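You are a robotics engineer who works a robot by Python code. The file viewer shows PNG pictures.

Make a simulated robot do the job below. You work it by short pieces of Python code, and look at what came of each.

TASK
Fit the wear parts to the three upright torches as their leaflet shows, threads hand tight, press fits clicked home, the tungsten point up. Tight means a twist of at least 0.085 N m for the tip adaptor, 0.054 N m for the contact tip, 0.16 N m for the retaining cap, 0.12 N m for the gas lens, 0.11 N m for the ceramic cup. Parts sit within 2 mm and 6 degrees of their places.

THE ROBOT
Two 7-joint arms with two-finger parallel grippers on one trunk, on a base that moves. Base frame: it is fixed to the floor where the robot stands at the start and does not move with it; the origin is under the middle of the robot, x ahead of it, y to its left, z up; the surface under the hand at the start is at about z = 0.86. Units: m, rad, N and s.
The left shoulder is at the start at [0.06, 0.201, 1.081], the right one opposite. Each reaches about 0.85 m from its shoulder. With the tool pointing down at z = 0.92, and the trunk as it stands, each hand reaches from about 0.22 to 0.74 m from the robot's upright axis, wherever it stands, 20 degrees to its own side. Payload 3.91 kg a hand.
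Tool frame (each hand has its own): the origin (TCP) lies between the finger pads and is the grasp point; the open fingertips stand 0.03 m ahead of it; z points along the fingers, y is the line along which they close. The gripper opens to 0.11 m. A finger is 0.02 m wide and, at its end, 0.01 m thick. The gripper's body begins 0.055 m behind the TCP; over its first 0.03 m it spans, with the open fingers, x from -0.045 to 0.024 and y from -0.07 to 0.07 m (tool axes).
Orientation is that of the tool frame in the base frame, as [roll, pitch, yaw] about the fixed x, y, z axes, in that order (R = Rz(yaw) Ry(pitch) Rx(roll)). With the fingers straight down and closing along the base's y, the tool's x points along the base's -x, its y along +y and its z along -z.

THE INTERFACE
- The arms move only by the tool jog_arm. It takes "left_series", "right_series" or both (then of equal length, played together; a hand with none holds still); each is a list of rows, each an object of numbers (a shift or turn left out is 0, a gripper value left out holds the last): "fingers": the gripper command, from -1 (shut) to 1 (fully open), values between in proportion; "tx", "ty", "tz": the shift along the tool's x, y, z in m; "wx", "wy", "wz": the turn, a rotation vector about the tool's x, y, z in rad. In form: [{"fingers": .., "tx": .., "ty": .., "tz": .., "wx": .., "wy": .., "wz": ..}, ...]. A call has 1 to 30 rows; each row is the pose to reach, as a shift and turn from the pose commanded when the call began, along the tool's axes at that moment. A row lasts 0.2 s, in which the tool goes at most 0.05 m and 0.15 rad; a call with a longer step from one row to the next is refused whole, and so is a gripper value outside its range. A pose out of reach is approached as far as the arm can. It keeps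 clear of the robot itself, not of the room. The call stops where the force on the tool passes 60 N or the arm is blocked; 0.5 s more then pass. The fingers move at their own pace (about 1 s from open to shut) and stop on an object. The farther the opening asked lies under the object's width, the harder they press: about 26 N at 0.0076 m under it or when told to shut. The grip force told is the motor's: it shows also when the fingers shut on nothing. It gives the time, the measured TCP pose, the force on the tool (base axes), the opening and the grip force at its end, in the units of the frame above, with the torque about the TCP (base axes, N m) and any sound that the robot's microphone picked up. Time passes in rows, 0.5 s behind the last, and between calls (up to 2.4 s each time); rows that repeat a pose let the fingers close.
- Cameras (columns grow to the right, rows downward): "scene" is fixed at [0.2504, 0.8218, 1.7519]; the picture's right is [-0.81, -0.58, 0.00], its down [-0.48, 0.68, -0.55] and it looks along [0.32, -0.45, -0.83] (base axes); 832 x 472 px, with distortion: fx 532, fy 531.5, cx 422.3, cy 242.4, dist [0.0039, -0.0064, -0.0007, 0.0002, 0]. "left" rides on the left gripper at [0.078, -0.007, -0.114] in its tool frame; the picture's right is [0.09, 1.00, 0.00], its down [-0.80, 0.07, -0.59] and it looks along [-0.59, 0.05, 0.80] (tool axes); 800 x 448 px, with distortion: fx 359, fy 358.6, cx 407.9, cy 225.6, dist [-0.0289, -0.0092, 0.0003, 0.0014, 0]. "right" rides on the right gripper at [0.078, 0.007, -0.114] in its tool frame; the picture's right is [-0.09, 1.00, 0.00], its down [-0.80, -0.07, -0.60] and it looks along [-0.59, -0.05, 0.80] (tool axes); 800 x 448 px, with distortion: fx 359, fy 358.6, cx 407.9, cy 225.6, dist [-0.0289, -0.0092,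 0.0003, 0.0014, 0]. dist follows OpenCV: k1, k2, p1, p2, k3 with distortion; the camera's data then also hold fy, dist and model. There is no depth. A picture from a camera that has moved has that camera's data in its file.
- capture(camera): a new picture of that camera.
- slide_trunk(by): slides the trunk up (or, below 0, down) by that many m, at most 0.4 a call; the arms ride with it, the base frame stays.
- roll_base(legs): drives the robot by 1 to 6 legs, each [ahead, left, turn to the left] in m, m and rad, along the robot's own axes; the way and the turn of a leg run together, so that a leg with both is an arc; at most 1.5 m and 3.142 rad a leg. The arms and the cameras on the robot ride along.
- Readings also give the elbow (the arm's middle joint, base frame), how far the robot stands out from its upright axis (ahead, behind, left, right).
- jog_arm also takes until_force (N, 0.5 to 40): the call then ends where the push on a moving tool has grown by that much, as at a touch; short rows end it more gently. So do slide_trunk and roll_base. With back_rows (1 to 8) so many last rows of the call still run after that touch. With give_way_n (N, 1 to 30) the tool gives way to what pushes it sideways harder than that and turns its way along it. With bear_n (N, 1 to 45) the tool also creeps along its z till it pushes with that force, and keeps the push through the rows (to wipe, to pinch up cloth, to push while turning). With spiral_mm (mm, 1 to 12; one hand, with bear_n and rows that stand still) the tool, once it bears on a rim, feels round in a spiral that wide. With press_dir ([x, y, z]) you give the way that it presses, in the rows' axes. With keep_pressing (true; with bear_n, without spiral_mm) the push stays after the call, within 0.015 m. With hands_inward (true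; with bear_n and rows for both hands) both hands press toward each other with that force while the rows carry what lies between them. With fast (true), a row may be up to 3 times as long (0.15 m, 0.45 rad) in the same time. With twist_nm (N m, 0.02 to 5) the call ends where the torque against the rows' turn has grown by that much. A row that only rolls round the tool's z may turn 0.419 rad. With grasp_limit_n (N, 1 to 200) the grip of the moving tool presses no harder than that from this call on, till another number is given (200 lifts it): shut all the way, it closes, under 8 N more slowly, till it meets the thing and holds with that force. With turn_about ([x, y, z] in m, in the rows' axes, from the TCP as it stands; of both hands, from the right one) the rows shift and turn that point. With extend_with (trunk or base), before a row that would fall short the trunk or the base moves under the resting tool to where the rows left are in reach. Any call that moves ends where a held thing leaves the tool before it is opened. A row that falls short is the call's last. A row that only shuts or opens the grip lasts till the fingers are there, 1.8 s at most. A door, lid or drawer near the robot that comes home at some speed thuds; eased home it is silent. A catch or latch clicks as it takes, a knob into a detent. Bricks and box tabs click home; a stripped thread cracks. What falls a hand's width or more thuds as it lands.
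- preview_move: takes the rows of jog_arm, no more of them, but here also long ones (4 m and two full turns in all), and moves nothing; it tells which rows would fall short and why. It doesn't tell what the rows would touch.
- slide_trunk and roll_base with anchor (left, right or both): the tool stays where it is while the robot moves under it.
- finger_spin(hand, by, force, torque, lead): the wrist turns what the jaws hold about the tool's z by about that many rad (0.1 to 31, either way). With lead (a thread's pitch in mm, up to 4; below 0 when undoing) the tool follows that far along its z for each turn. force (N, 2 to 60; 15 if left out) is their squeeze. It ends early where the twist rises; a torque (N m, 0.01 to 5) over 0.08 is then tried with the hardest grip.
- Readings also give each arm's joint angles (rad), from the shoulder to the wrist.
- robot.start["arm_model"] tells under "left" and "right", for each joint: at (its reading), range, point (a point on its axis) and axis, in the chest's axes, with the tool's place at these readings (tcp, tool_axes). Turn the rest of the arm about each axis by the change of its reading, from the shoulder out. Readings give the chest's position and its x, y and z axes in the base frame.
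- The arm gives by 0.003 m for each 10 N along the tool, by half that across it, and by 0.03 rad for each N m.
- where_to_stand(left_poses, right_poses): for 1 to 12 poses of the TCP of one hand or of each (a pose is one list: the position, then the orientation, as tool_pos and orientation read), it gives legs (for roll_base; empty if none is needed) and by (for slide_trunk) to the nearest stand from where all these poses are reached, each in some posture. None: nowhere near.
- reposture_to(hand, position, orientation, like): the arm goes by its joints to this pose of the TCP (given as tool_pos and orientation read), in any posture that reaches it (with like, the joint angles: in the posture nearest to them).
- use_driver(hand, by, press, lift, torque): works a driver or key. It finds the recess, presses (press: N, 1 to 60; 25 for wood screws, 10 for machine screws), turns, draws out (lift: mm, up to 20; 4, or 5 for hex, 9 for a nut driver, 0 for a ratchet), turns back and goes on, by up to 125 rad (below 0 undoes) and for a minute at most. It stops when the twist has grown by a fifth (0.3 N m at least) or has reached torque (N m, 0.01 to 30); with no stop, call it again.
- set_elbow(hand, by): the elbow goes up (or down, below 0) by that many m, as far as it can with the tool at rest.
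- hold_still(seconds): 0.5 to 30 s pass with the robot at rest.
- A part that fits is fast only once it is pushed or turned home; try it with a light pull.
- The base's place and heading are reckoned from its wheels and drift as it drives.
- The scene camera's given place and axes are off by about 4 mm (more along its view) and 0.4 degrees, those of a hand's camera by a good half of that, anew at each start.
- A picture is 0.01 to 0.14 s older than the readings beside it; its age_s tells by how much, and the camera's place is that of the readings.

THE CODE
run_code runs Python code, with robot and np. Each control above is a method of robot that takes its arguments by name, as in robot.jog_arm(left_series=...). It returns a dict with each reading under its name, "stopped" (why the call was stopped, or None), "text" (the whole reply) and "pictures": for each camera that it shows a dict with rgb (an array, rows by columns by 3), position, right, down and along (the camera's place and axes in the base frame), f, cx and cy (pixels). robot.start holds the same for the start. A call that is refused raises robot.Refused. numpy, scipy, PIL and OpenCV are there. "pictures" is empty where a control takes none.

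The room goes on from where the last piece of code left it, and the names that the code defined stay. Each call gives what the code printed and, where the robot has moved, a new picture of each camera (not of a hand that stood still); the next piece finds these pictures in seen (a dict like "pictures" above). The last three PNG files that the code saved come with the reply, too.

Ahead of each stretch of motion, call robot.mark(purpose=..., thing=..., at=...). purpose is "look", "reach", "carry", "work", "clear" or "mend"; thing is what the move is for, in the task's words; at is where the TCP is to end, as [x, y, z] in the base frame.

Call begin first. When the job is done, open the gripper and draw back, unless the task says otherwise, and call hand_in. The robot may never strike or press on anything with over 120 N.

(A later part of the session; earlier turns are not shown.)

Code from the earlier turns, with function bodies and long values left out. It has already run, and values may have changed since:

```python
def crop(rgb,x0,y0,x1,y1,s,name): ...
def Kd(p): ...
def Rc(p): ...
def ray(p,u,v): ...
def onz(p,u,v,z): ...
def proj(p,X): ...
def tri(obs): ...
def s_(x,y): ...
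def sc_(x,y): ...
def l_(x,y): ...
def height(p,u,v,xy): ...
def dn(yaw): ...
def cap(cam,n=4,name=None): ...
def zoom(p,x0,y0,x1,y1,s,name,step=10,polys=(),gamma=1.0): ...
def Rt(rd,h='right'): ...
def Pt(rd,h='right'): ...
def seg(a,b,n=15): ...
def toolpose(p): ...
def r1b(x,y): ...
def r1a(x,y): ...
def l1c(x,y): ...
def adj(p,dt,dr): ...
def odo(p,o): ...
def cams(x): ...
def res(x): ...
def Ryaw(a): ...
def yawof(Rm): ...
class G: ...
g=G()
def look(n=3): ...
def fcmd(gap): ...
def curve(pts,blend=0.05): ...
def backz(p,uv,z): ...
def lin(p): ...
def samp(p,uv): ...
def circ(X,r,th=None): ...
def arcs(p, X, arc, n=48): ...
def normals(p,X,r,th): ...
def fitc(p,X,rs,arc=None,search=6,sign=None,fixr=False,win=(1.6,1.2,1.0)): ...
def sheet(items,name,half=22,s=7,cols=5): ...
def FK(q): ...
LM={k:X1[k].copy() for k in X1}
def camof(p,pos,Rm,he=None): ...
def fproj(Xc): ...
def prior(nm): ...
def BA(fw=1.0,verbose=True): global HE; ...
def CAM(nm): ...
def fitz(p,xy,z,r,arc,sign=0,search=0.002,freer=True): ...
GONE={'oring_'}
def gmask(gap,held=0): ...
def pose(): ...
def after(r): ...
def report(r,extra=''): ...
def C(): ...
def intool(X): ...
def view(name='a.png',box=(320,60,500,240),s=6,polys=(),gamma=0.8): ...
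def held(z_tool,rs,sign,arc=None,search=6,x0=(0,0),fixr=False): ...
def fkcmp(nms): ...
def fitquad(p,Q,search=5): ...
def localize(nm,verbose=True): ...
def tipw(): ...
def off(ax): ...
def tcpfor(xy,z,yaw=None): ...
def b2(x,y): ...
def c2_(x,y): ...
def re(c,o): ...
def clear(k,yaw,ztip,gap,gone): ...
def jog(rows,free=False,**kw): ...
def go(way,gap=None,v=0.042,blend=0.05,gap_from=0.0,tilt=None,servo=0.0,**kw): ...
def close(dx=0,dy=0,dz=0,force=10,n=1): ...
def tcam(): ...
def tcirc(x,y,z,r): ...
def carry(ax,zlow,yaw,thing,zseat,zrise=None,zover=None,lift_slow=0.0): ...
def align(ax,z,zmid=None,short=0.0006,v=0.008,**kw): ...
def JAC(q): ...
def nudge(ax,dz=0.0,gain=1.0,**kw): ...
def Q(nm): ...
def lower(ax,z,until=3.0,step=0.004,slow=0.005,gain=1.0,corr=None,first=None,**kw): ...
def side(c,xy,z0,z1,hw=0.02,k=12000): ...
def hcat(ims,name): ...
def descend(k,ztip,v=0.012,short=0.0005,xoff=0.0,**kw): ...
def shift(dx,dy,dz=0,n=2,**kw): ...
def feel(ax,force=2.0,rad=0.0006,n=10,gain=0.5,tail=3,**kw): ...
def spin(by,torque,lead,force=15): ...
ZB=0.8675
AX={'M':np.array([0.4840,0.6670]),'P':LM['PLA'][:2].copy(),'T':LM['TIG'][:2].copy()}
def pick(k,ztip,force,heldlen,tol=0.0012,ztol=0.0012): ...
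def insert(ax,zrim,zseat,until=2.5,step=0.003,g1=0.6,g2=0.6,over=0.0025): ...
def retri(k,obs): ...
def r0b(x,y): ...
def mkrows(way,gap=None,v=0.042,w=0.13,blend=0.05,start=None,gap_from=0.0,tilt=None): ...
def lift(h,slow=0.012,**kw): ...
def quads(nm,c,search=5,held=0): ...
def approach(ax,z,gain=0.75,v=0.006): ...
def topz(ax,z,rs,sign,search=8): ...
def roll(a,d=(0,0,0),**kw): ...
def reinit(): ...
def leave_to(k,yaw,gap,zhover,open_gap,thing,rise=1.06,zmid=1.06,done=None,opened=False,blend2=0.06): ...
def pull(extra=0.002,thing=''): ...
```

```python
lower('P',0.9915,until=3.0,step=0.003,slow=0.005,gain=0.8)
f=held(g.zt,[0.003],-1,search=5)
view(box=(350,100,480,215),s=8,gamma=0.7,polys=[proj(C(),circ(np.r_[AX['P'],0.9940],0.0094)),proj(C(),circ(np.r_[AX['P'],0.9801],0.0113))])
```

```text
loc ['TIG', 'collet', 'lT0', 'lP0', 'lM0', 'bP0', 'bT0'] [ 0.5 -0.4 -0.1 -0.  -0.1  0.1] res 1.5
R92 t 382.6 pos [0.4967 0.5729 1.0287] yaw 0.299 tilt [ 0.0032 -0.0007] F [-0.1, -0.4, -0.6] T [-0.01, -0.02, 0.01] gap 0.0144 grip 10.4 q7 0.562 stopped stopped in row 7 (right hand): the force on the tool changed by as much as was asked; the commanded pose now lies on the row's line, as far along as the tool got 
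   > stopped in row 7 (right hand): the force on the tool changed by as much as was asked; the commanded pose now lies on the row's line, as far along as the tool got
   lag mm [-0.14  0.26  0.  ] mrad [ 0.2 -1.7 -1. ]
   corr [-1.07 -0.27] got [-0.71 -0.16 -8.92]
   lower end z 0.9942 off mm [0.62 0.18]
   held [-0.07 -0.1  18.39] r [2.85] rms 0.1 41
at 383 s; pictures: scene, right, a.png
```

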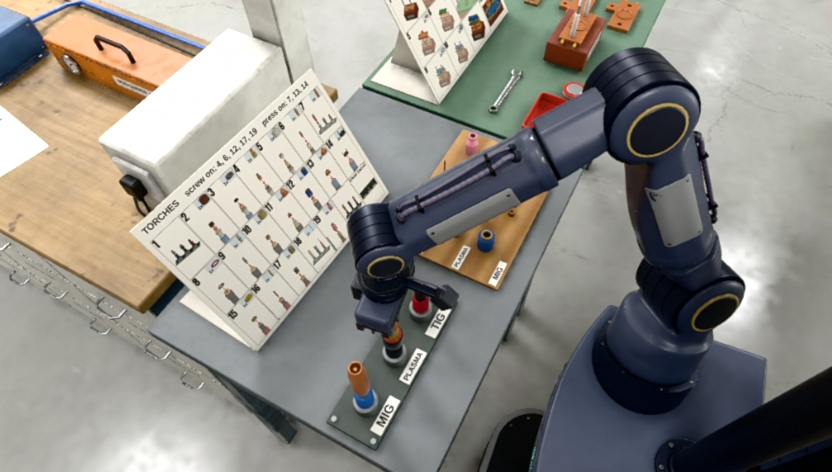

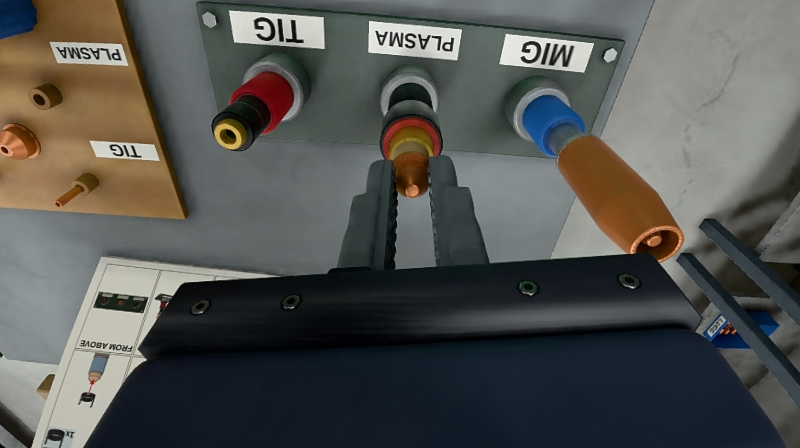

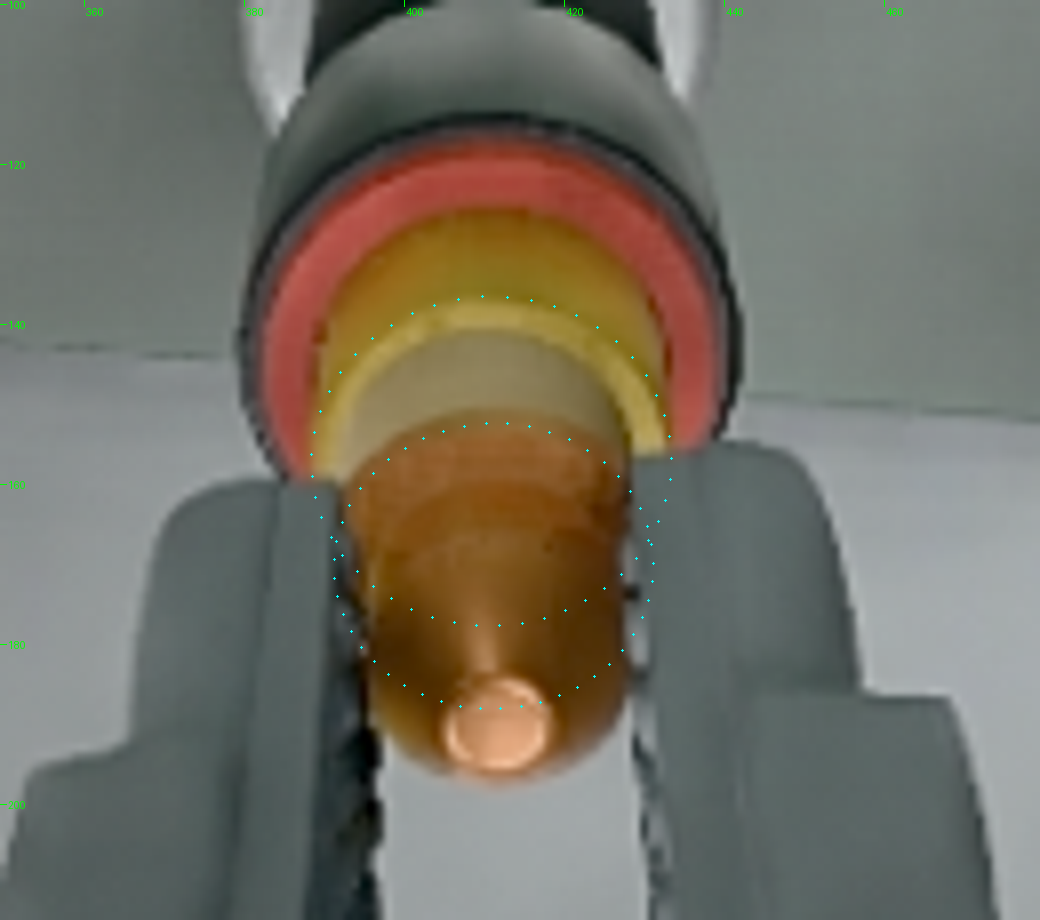

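```python
for y in (-0.4,-0.2,0,0.2,0.4): print(y,clear('cap',y,0.878,0.054,GONE))
leave_to('cap',0.0,0.054,0.950,0.026,'retaining cap',rise=1.08,zmid=1.04,done='plasma nozzle')
c=C(); X=LM['cap']; u,v=proj(c,X[None])[0]; print(u,v, intool(X))
f=fitc(c,X,[0.0079,0.0103],search=5,sign=[1,-1]); print(f['X'],f['r'],f['rms'])
view(box=(int(u-60),int(v-80),int(u+60),int(v+40)),s=8,polys=[proj(c,circ(X,0.0103)),proj(c,circ(np.r_[X[:2],ZB],0.017))])
pl=cap('left',4); zoom(pl,75,130,175,210,9,'b.png',10)
```

```text
-0.4 (np.float64(0.031496249743686124), 'electrode')
-0.2 (np.float64(0.027797667787602266), 'lens')
0 (np.float64(0.01957412893494069), 'lens')
0.2 (np.float64(0.013093513730333553), 'lens')
0.4 (np.float64(0.0104485013735391), 'lens')
   loc ['yellow', 'cap'] [-0.2 -0.3 -0.5  0.3 -0.1  1.1] res 0.5
R93 t 386.7 pos [0.49   0.2862 0.9521] yaw -0.001 tilt [ 0.0047 -0.0005] F [-0.8, 0.2, -1.4] T [-0.03, -0.01, 0.02] gap 0.0541 grip 0.0 q7 0.23 stopped None 
   lag mm [0.76 0.78 2.07] mrad [ 1.7 -1.4 -1.3]
   err mm [0.76 0.78 2.07] rows 12
409.25906183719303 161.41572071792552 [ 0.00077699 -0.00098803  0.04480517]
[0.48926113 0.28541831 0.90726215] [0.00797894 0.01026755] 0.08344313157193219
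at 387 s; pictures: scene, right, a.png, b.png
```

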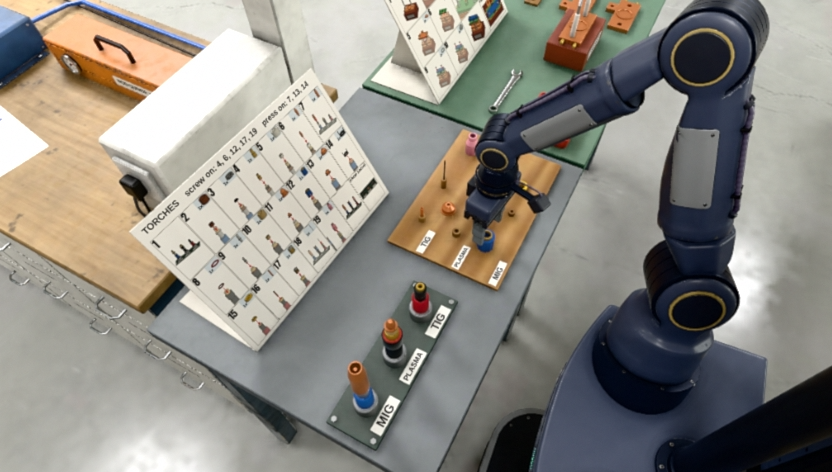

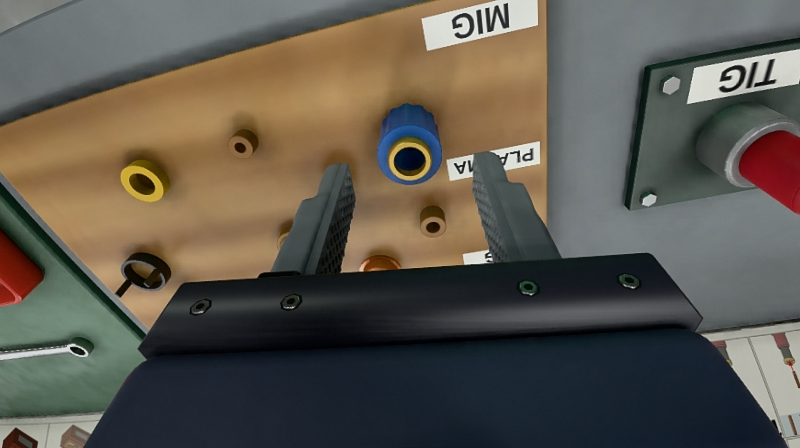

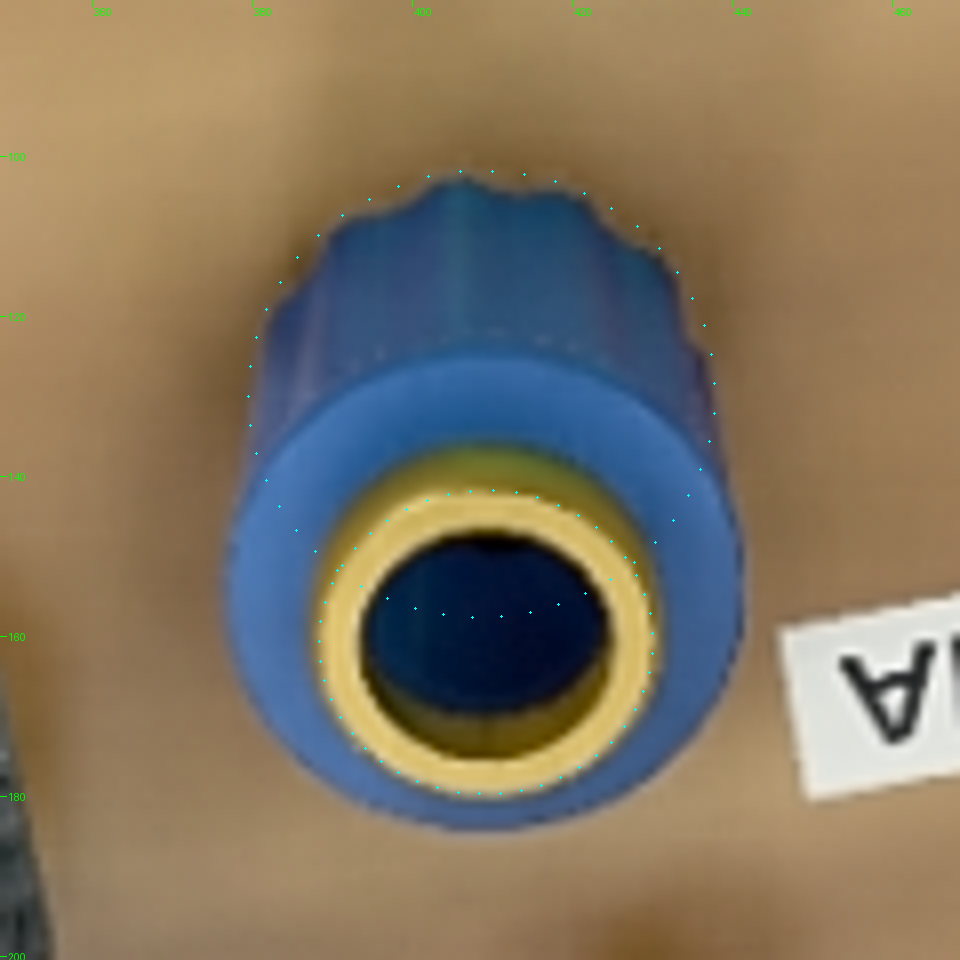

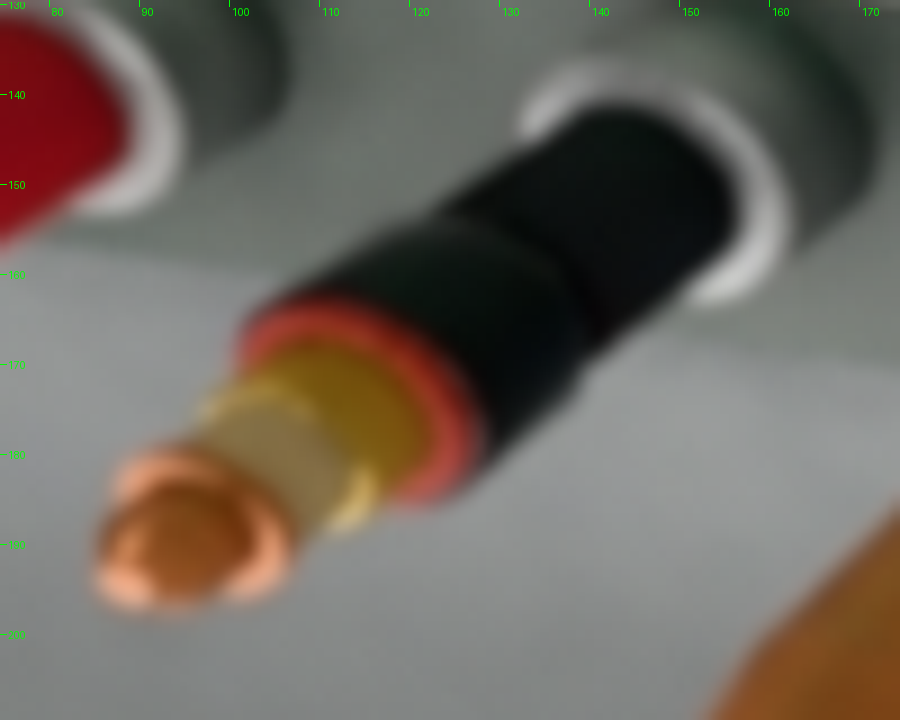

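```python
LM['cap']=f['X'].copy()
robot.mark(purpose='reach',thing='retaining cap',at=[0.4893,0.2854,0.910])
pick('cap',0.880,14,0.0125)
f=held(g.zt,[0.008,0.01027],[1,-1],search=6)
view(box=(350,110,480,230),s=8,gamma=0.7)
```

```text
loc ['yellow', 'cap'] [ 0.4  0.  -0.1  0.  -0.2  1.3] res 0.3
R94 t 388.1 pos [0.4892 0.2854 0.9077] yaw -0.001 tilt [0.0036 0.0013] F [-0.3, -0.1, 0.3] T [-0.03, -0.01, 0.02] gap 0.0541 grip 0.0 q7 0.209 stopped None 
   lag mm [ 0.19  0.3  -0.54] mrad [ 0.6  0.3 -0.8]
   part in tool [-0.11 -0.    0.44] tips z 0.8777
   loc ['yellow'] [ 0.1  0.  -0.   0.1 -0.   0.1] res 0.0
R95 t 390.0 pos [0.4894 0.2848 0.9093] yaw -0.002 tilt [0.0046 0.0022] F [0.5, -0.1, -0.1] T [0.0, 0.03, -0.01] gap 0.0326 grip 12.6 q7 0.208 stopped None 
   > right_mean force: [0.3, -0.12, 0.05]
   lag mm [ 0.34 -0.39 -0.58] mrad [ 1.6  1.2 -1.8]
   top, bottom at tool z 0.002 0.0418
   held [-0.03  0.07  2.04] r [ 8.01 10.25] rms 0.07 93
at 390 s; pictures: scene, right, a.png
```

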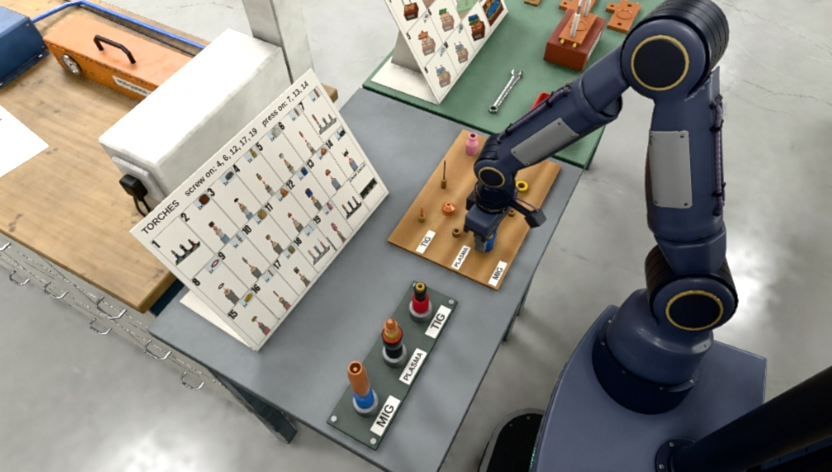

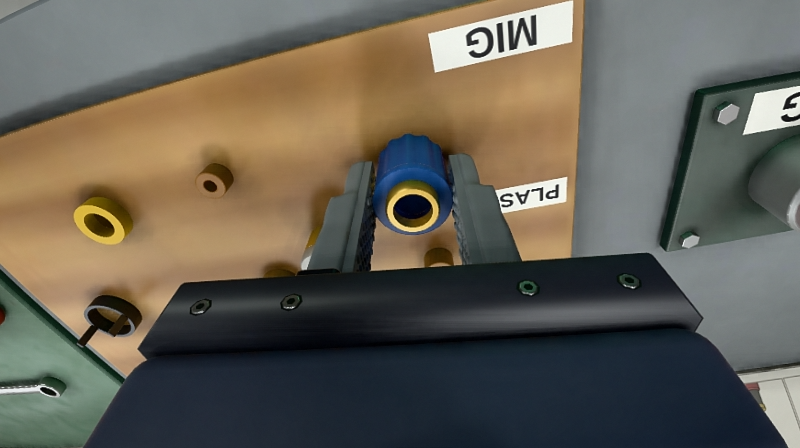

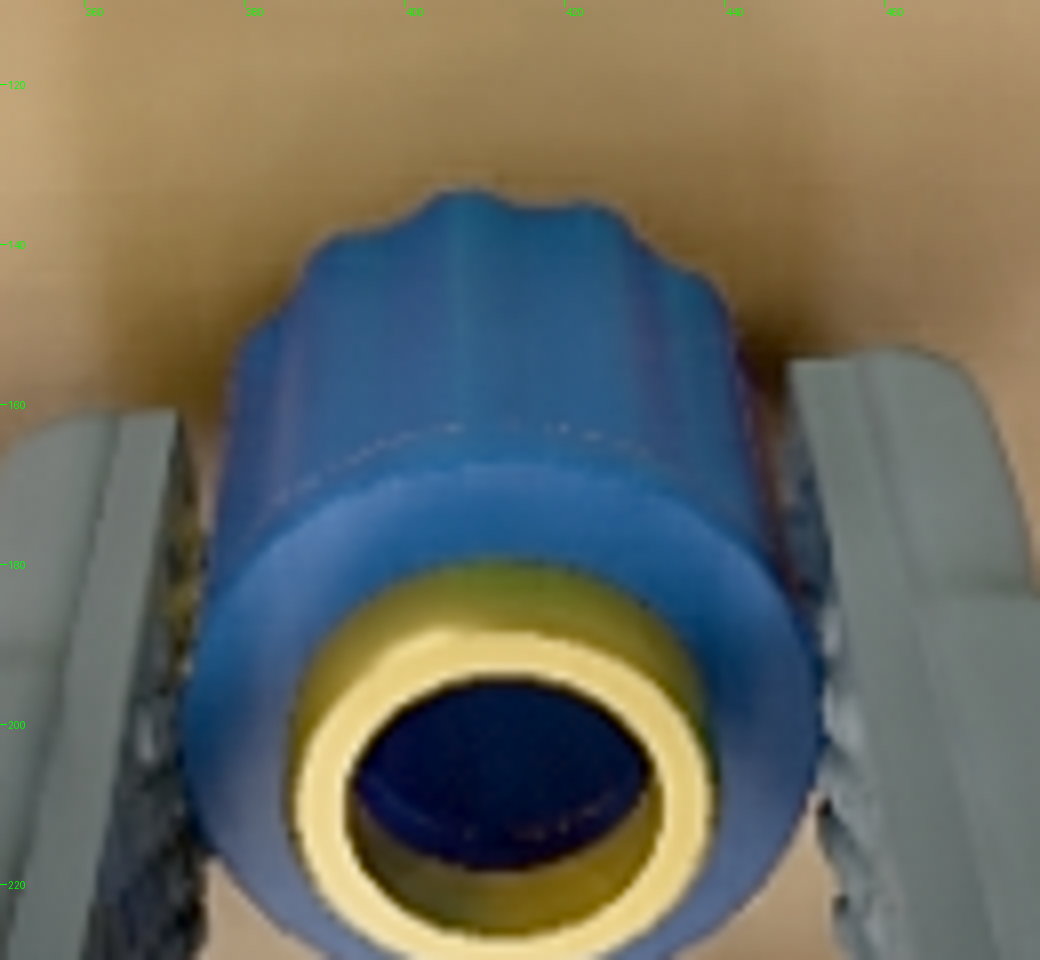

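```python
g.tip=np.array([0.0,0.0001,0.0418])
g.cp=g.cp+0.6*(pose()[0]-g.cp)
carry('P',1.017,0.45,'retaining cap',0.9665,zrise=1.06,zover=1.085)
f=held(g.zt,[0.008,0.01027],[1,-1],search=6)
view(box=(350,100,480,240),s=7,gamma=0.7,polys=[proj(C(),circ(np.r_[AX['P'],0.9642],0.016))])
```

```text
loc ['TIG', 'collet', 'lP0', 'lM0', 'bT0'] [-0.3  0.   0.2 -0.1 -0.3  0.6] res 1.7
R96 t 393.5 pos [0.4946 0.5735 1.058 ] yaw 0.446 tilt [0.0062 0.002 ] F [0.1, 0.5, 0.1] T [0.01, 0.04, 0.03] gap 0.0326 grip 11.8 q7 0.426 stopped None 
   lag mm [-1.52  0.91 -0.82] mrad [ 3.2  1.1 -4.1]
   err mm [-1.52  0.91 -0.82] rows 12
   lower end z 1.0162 off mm [-1.6   1.17]
   held [-0.06  0.06  2.04] r [ 8.01 10.24] rms 0.07 94
at 393 s; pictures: scene, right, a.png
```

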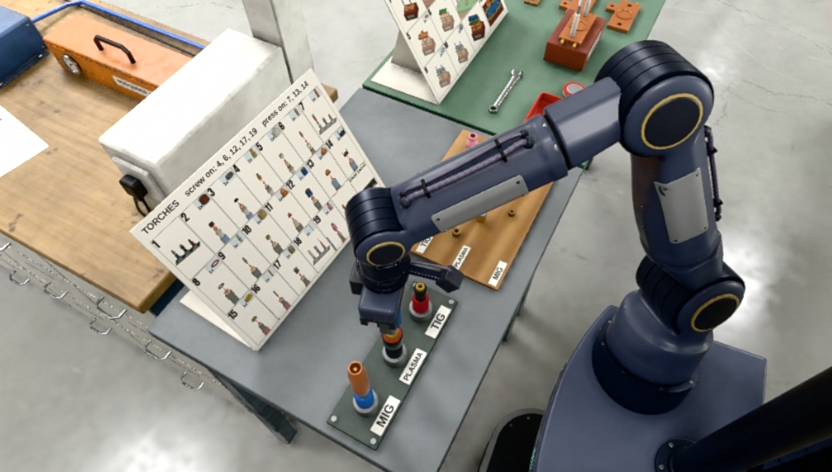

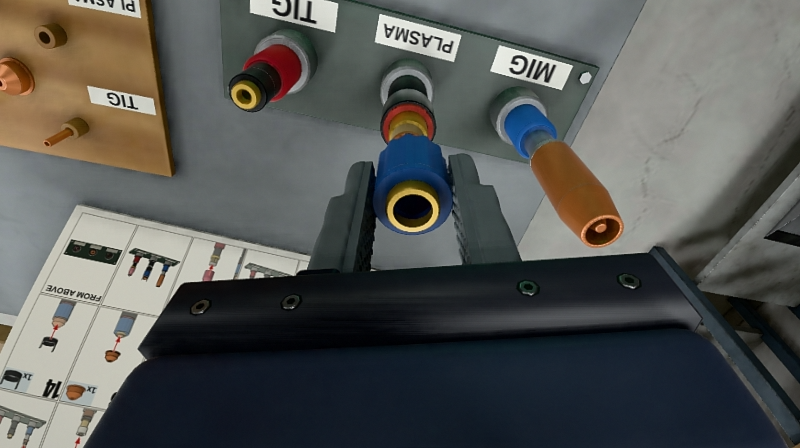

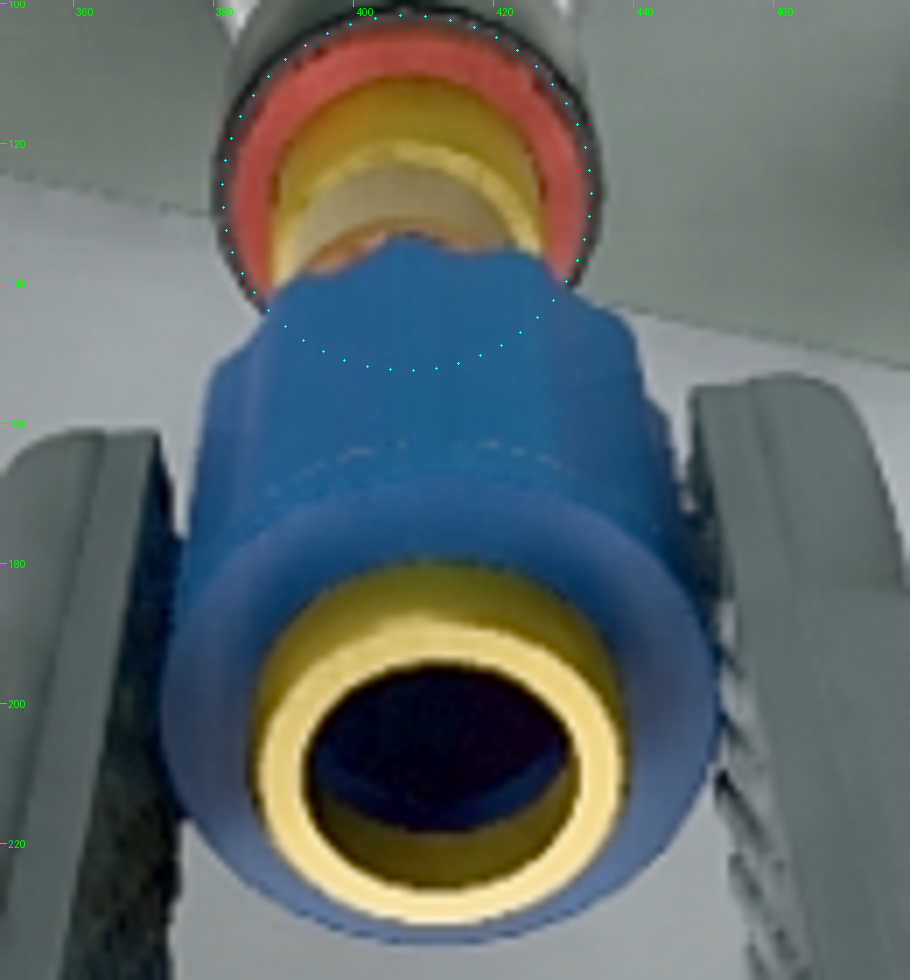

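```python
approach('P',0.9995,gain=0.6,v=0.008)
view(box=(350,100,480,240),s=7,gamma=0.7,polys=[proj(C(),circ(np.r_[AX['P'],0.9642],0.016))])
```

```text
loc ['TIG', 'collet', 'lP0', 'lM0', 'bT0'] [-0.4  0.3 -0.2  0.   0.  -0.7] res 1.4
R97 t 394.6 pos [0.4975 0.5721 1.0398] yaw 0.446 tilt [0.006  0.0022] F [0.3, -0.4, -0.2] T [0.0, -0.01, -0.02] gap 0.0326 grip 12.3 q7 0.422 stopped None 
   lag mm [ 0.7   0.01 -2.16] mrad [ 3.   1.2 -4.3]
   lower end z 0.9980 off mm [ 1.34 -0.3 ]
at 395 s; pictures: scene, right, a.png
```

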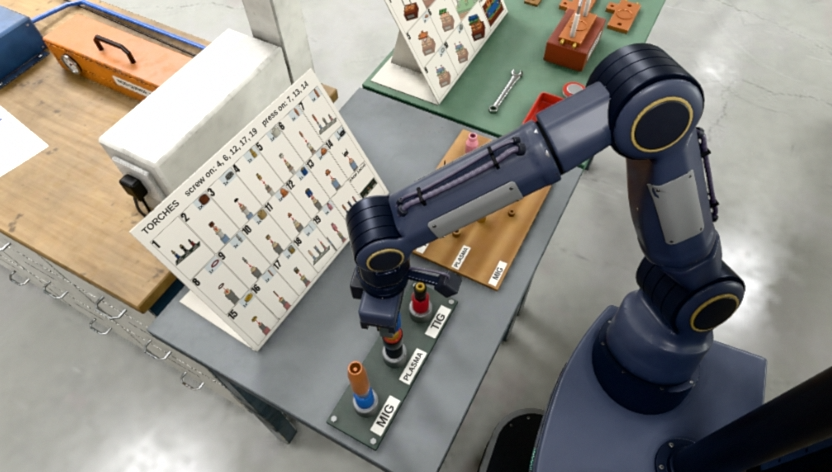

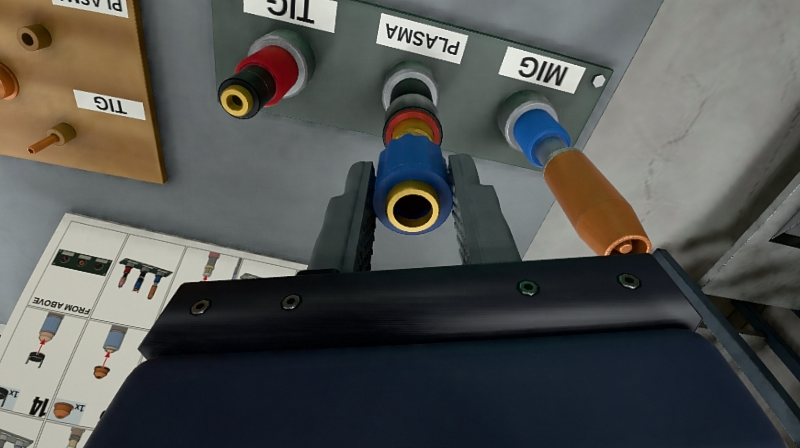

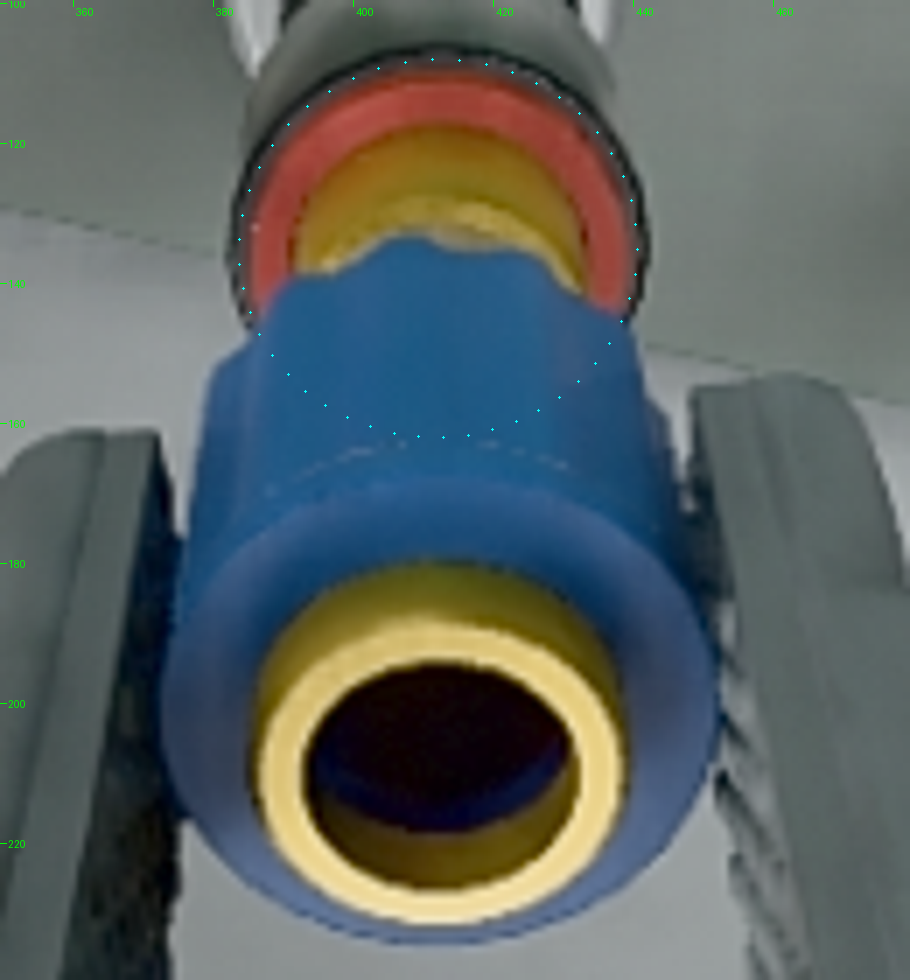

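```python
lower('P',0.9825,until=3.5,step=0.004,slow=0.002,gain=0.8)
view(box=(350,100,480,240),s=7,gamma=0.7,polys=[proj(C(),circ(np.r_[AX['P'],0.9642],0.016))])
```

```text
loc ['TIG', 'collet', 'lP0', 'lM0', 'bT0'] [ 0.5  0.1  0.1  0.3 -0.9  0.4] res 1.4
R98 t 396.1 pos [0.4965 0.5719 1.0251] yaw 0.446 tilt [0.0058 0.0018] F [-0.4, 0.2, -0.2] T [0.0, 0.0, 0.0] gap 0.0326 grip 12.4 q7 0.426 stopped None 
   lag mm [ 0.73 -0.44 -1.38] mrad [ 2.8  0.8 -4. ]
   corr [-1.07  0.24] got [ -1.02  -0.23 -14.76]
   lower end z 0.9833 off mm [ 0.32 -0.53]
at 396 s; pictures: scene, right, a.png
```

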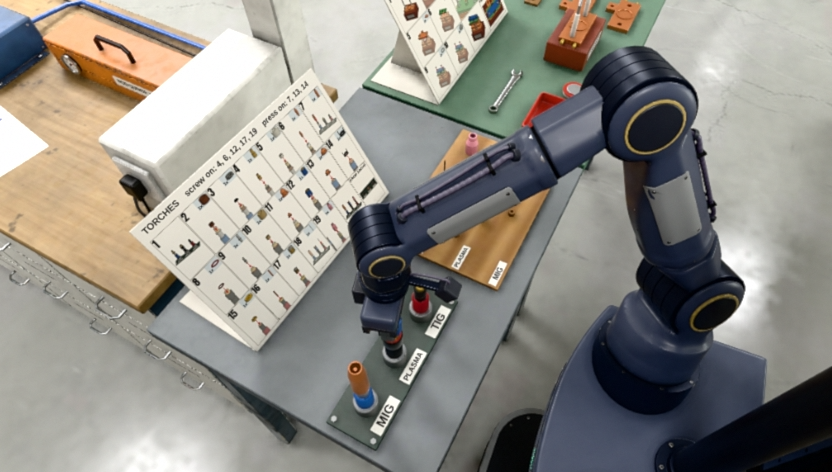

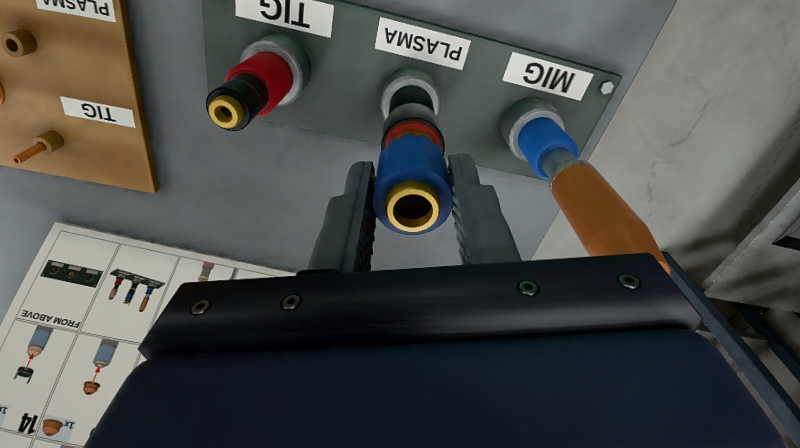

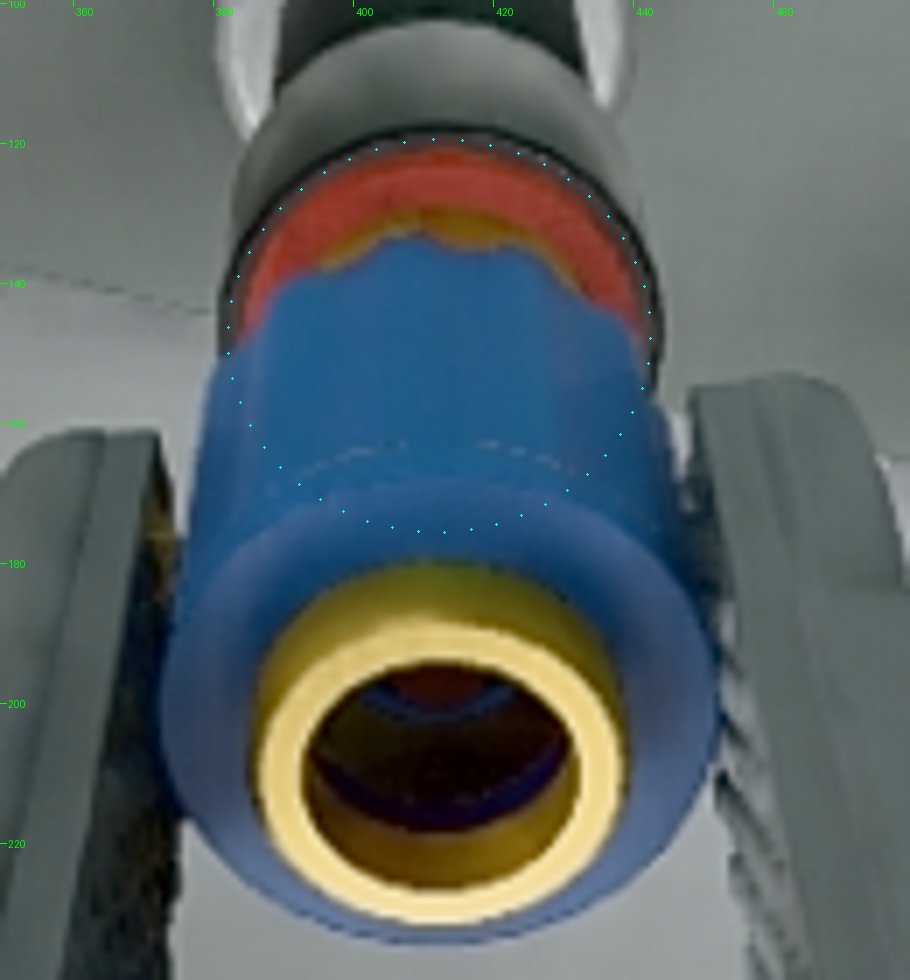

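```python
lower('P',0.9660,until=3.5,step=0.002,slow=0.010,gain=0.8)
f=held(g.zt,[0.008,0.01027],[1,-1],search=6)
view(box=(350,100,480,240),s=7,gamma=0.7,polys=[proj(C(),circ(np.r_[AX['P'],0.9642],0.016))])
```

```text
loc ['TIG', 'lP0', 'lM0', 'bT0'] [ 0.7 -0.9 -0.7  0.4 -0.1 -0.2] res 1.7
R99 t 398.6 pos [0.496  0.5727 1.0129] yaw 0.446 tilt [ 0.0062 -0.0022] F [3.3, 1.9, -0.5] T [0.03, -0.13, 0.01] gap 0.0319 grip 11.7 q7 0.433 stopped stopped in row 10 (right hand): the force on the tool changed by as much as was asked; the commanded pose now lies on the row's line, as far along as the tool got 
   > stopped in row 10 (right hand): the force on the tool changed by as much as was asked; the commanded pose now lies on the row's line, as far along as the tool got
   lag mm [0.48 0.01 0.  ] mrad [ 3.2 -3.2 -3.6]
   corr [-0.26  0.42] got [ -0.35   0.89 -12.16]
   lower end z 0.9711 off mm [-0.03  0.37]
   held [-0.14  0.11  2.04] r [ 7.98 10.19] rms 0.06 96
at 399 s; pictures: scene, right, a.png
```

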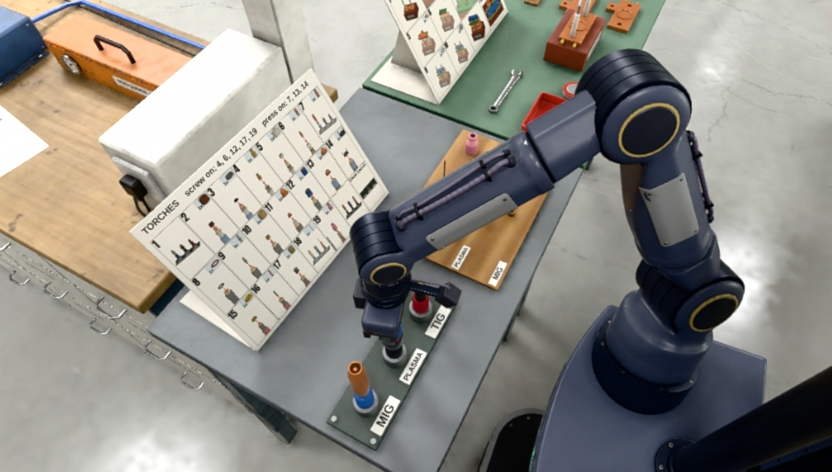

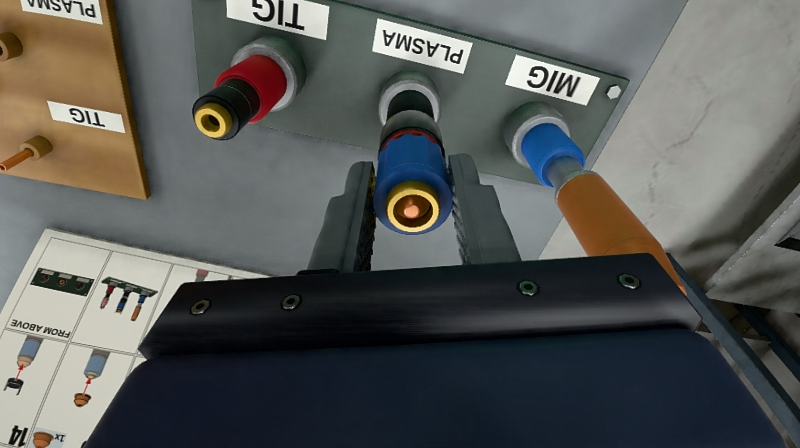

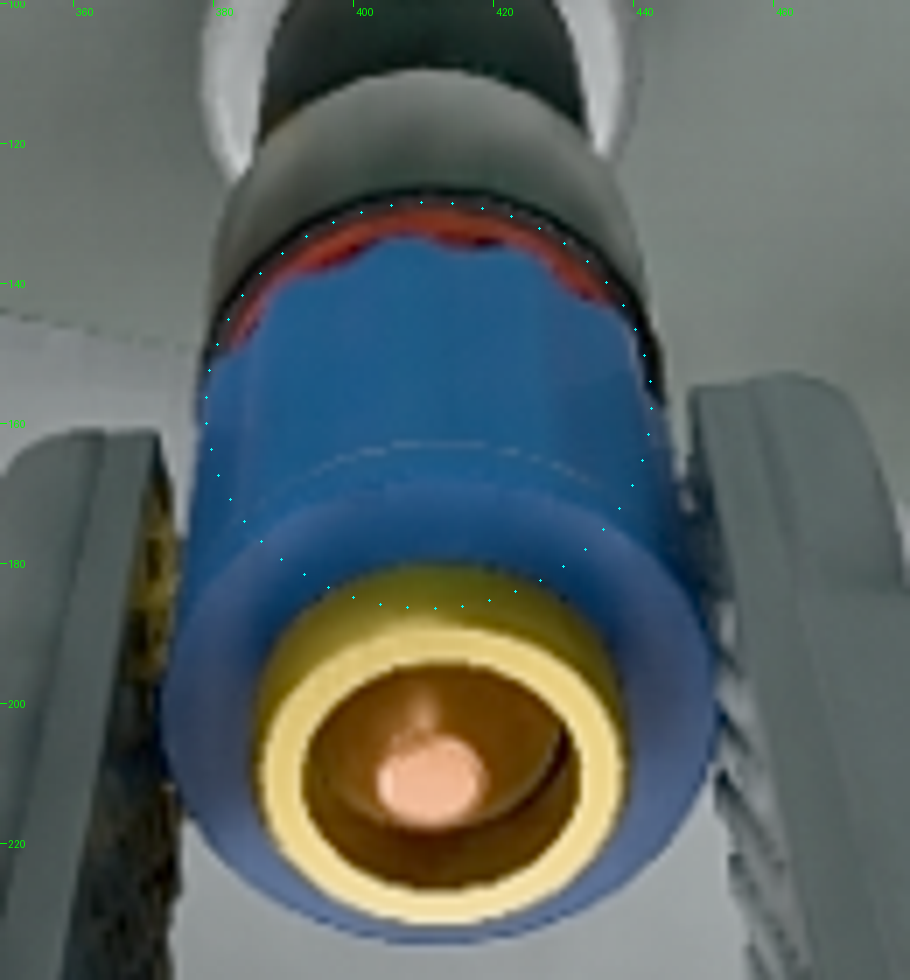

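```python
robot.mark(purpose='work',thing='screw on the retaining cap',at=[0.496,0.5727,1.008])
r=spin(31,0.21,1.25,15)
print(r['text'][-700:])
topz('P',1.007,[0.008,0.01027],[1,-1])
view(box=(350,100,480,240),s=7,gamma=0.7)
```

```text
loc [] [0. 0. 0. 0. 0. 0.] res 
R100 t 470.9 pos [0.4955 0.5732 1.0104] yaw -1.598 tilt [ 0.0028 -0.0013] F [0.2, -0.2, -0.4] T [-0.02, 0.04, -0.01] gap 0.0494 grip 0.0 q7 2.103 stopped the twist at the wrist rose to the torque asked for 
   > right_mean force: [-0.46, 0.16, -0.49]
   > fingers rolled: 17.977
   > strokes: 8
   > stopped: the twist at the wrist rose to the torque asked for
   moved [-0.47  0.46 -2.5 ]
os: [0.4953, 0.5746, 1.0102]
right_orientation: [3.14, -0.005, 1.543]
right_contact_force: [0.2, -0.2, -0.4]
right_mean force: [-0.46, 0.16, -0.49]
right_torque: [-0.02, 0.04, -0.01]
right_finger_gap: 0.0494
right_gripper_force: 0.0
right_joint angles: [-1.021, 0.799, -0.742, 1.614, 0.218, 1.038, 2.103]
right_elbow: [0.2586, 0.4399, 1.374]
trunk travel left (down, up): [-0.525, 0.065]
robot x, y, heading: [0.0571, 0.4852, 0.215]
stands out: [0.507, 0.287, 0.414, 0.296]
chest position: [0.0594, 0.4889, 1.0802]
chest axes: [[0.9766, 0.2152, -0.0012], [-0.2152, 0.9766, -0.0009], [0.0009, 0.0011, 1.0]]
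fingers rolled: 17.977
strokes: 8
stopped: the twist at the wrist rose to the torque asked for
   top [0.4954 0.5728 1.0073] [ 8.06 10.34] 0.1
at 471 s; pictures: scene, right, a.png
```

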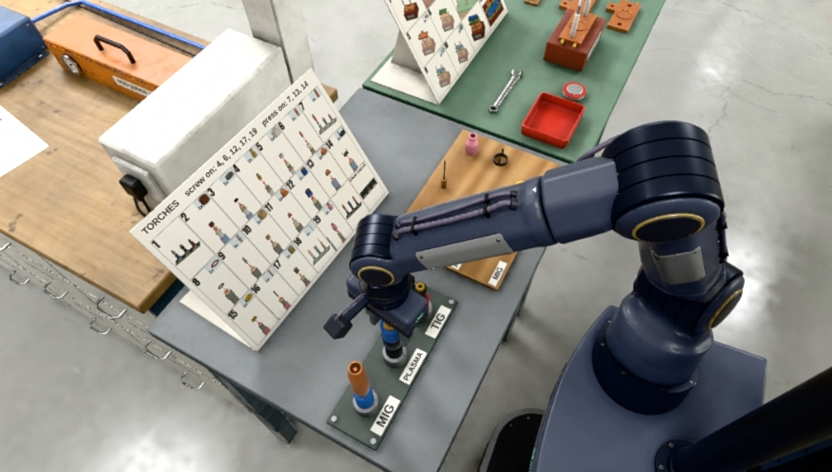

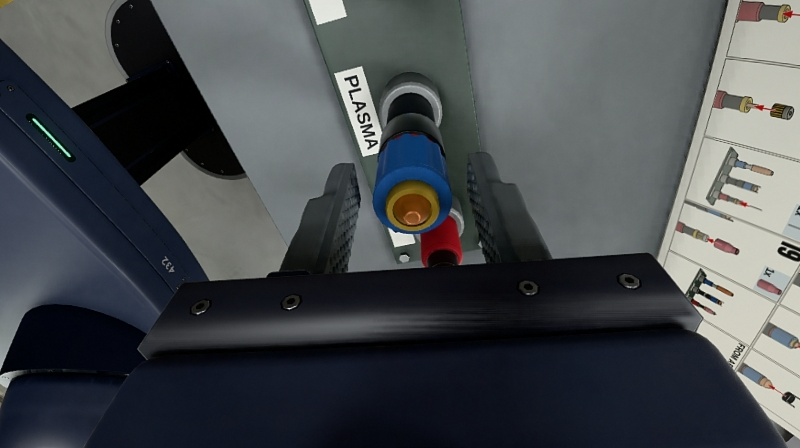

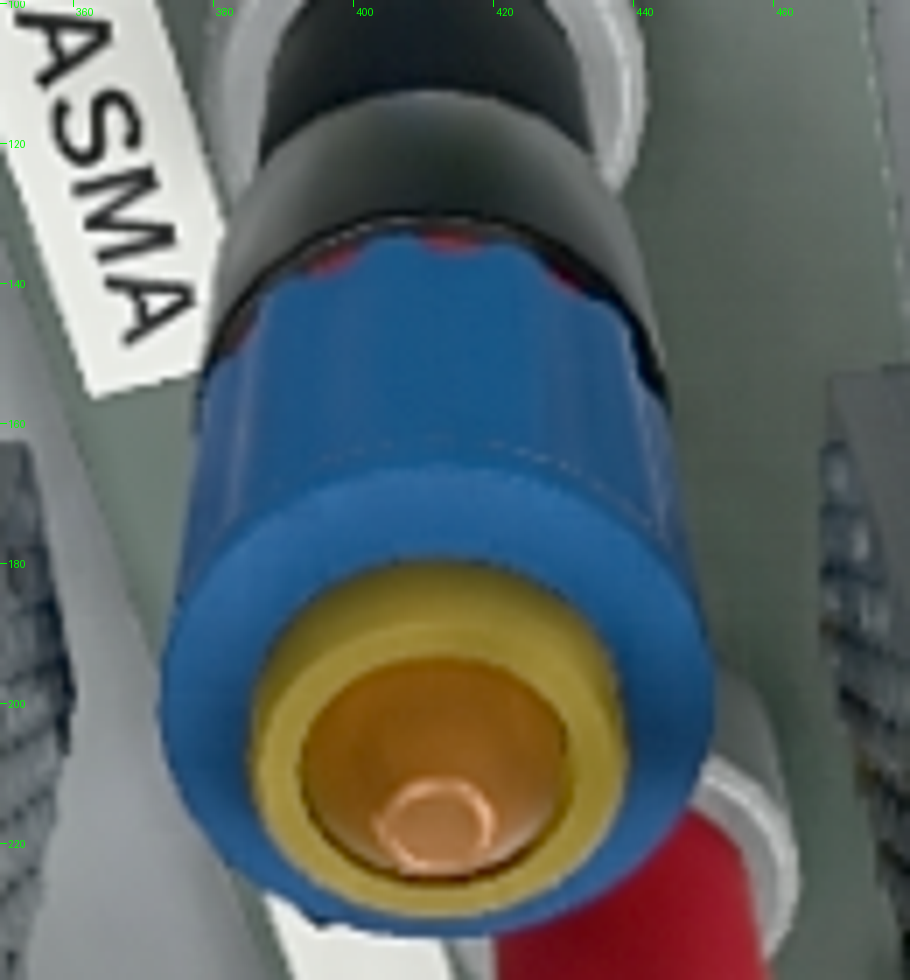

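```python
for nm in ('R99','R100'):
    c=CAM(nm)
    fc=fitc(c,np.r_[AX['P'],1.011 if nm=='R99' else 1.007],[0.008,0.01027],sign=[1,-1],search=8)
    fs=fitc(c,np.r_[AX['P'],0.9642],[0.0167],arc=(-50,50),search=3,sign=0,fixr=True)
    print(nm,'cap',np.round(fc['X'],4),fc['r'],'shoulder',np.round(fs['X'],4),fs['rms'])
    print('  cap top on shoulder axis',height(c,*fc['uv'],fs['X'][:2]))
    fn=fitc(c,np.r_[AX['P'],1.0101],[0.003],sign=0,search=4); print('  nozzle top',height(c,*fn['uv'],fs['X'][:2]),fn['r'])
pl=cap('left',4); zoom(pl,75,130,175,210,9,'b.png',10)
ps=cap('scene',4); zoom(ps,365,310,420,375,12,'a.png',10)
```

```text
R99 cap [0.496  0.5729 1.011 ] [0.00798251 0.01018971] shoulder [0.4973 0.5737 0.9642] 0.08729936898419775
  cap top on shoulder axis [0.4973945  0.57347461 1.00872246]
  nozzle top [0.49763274 0.57287337 1.00860065] [0.002927]
R100 cap [0.4954 0.5726 1.007 ] [0.00805525 0.01034081] shoulder [0.4947 0.5712 0.9642] 0.15872028311046116
  cap top on shoulder axis [0.49525203 0.57119651 1.00494914]
  nozzle top [0.49488137 0.57123063 1.01035788] [0.00312482]
at 471 s; pictures: b.png, a.png
```

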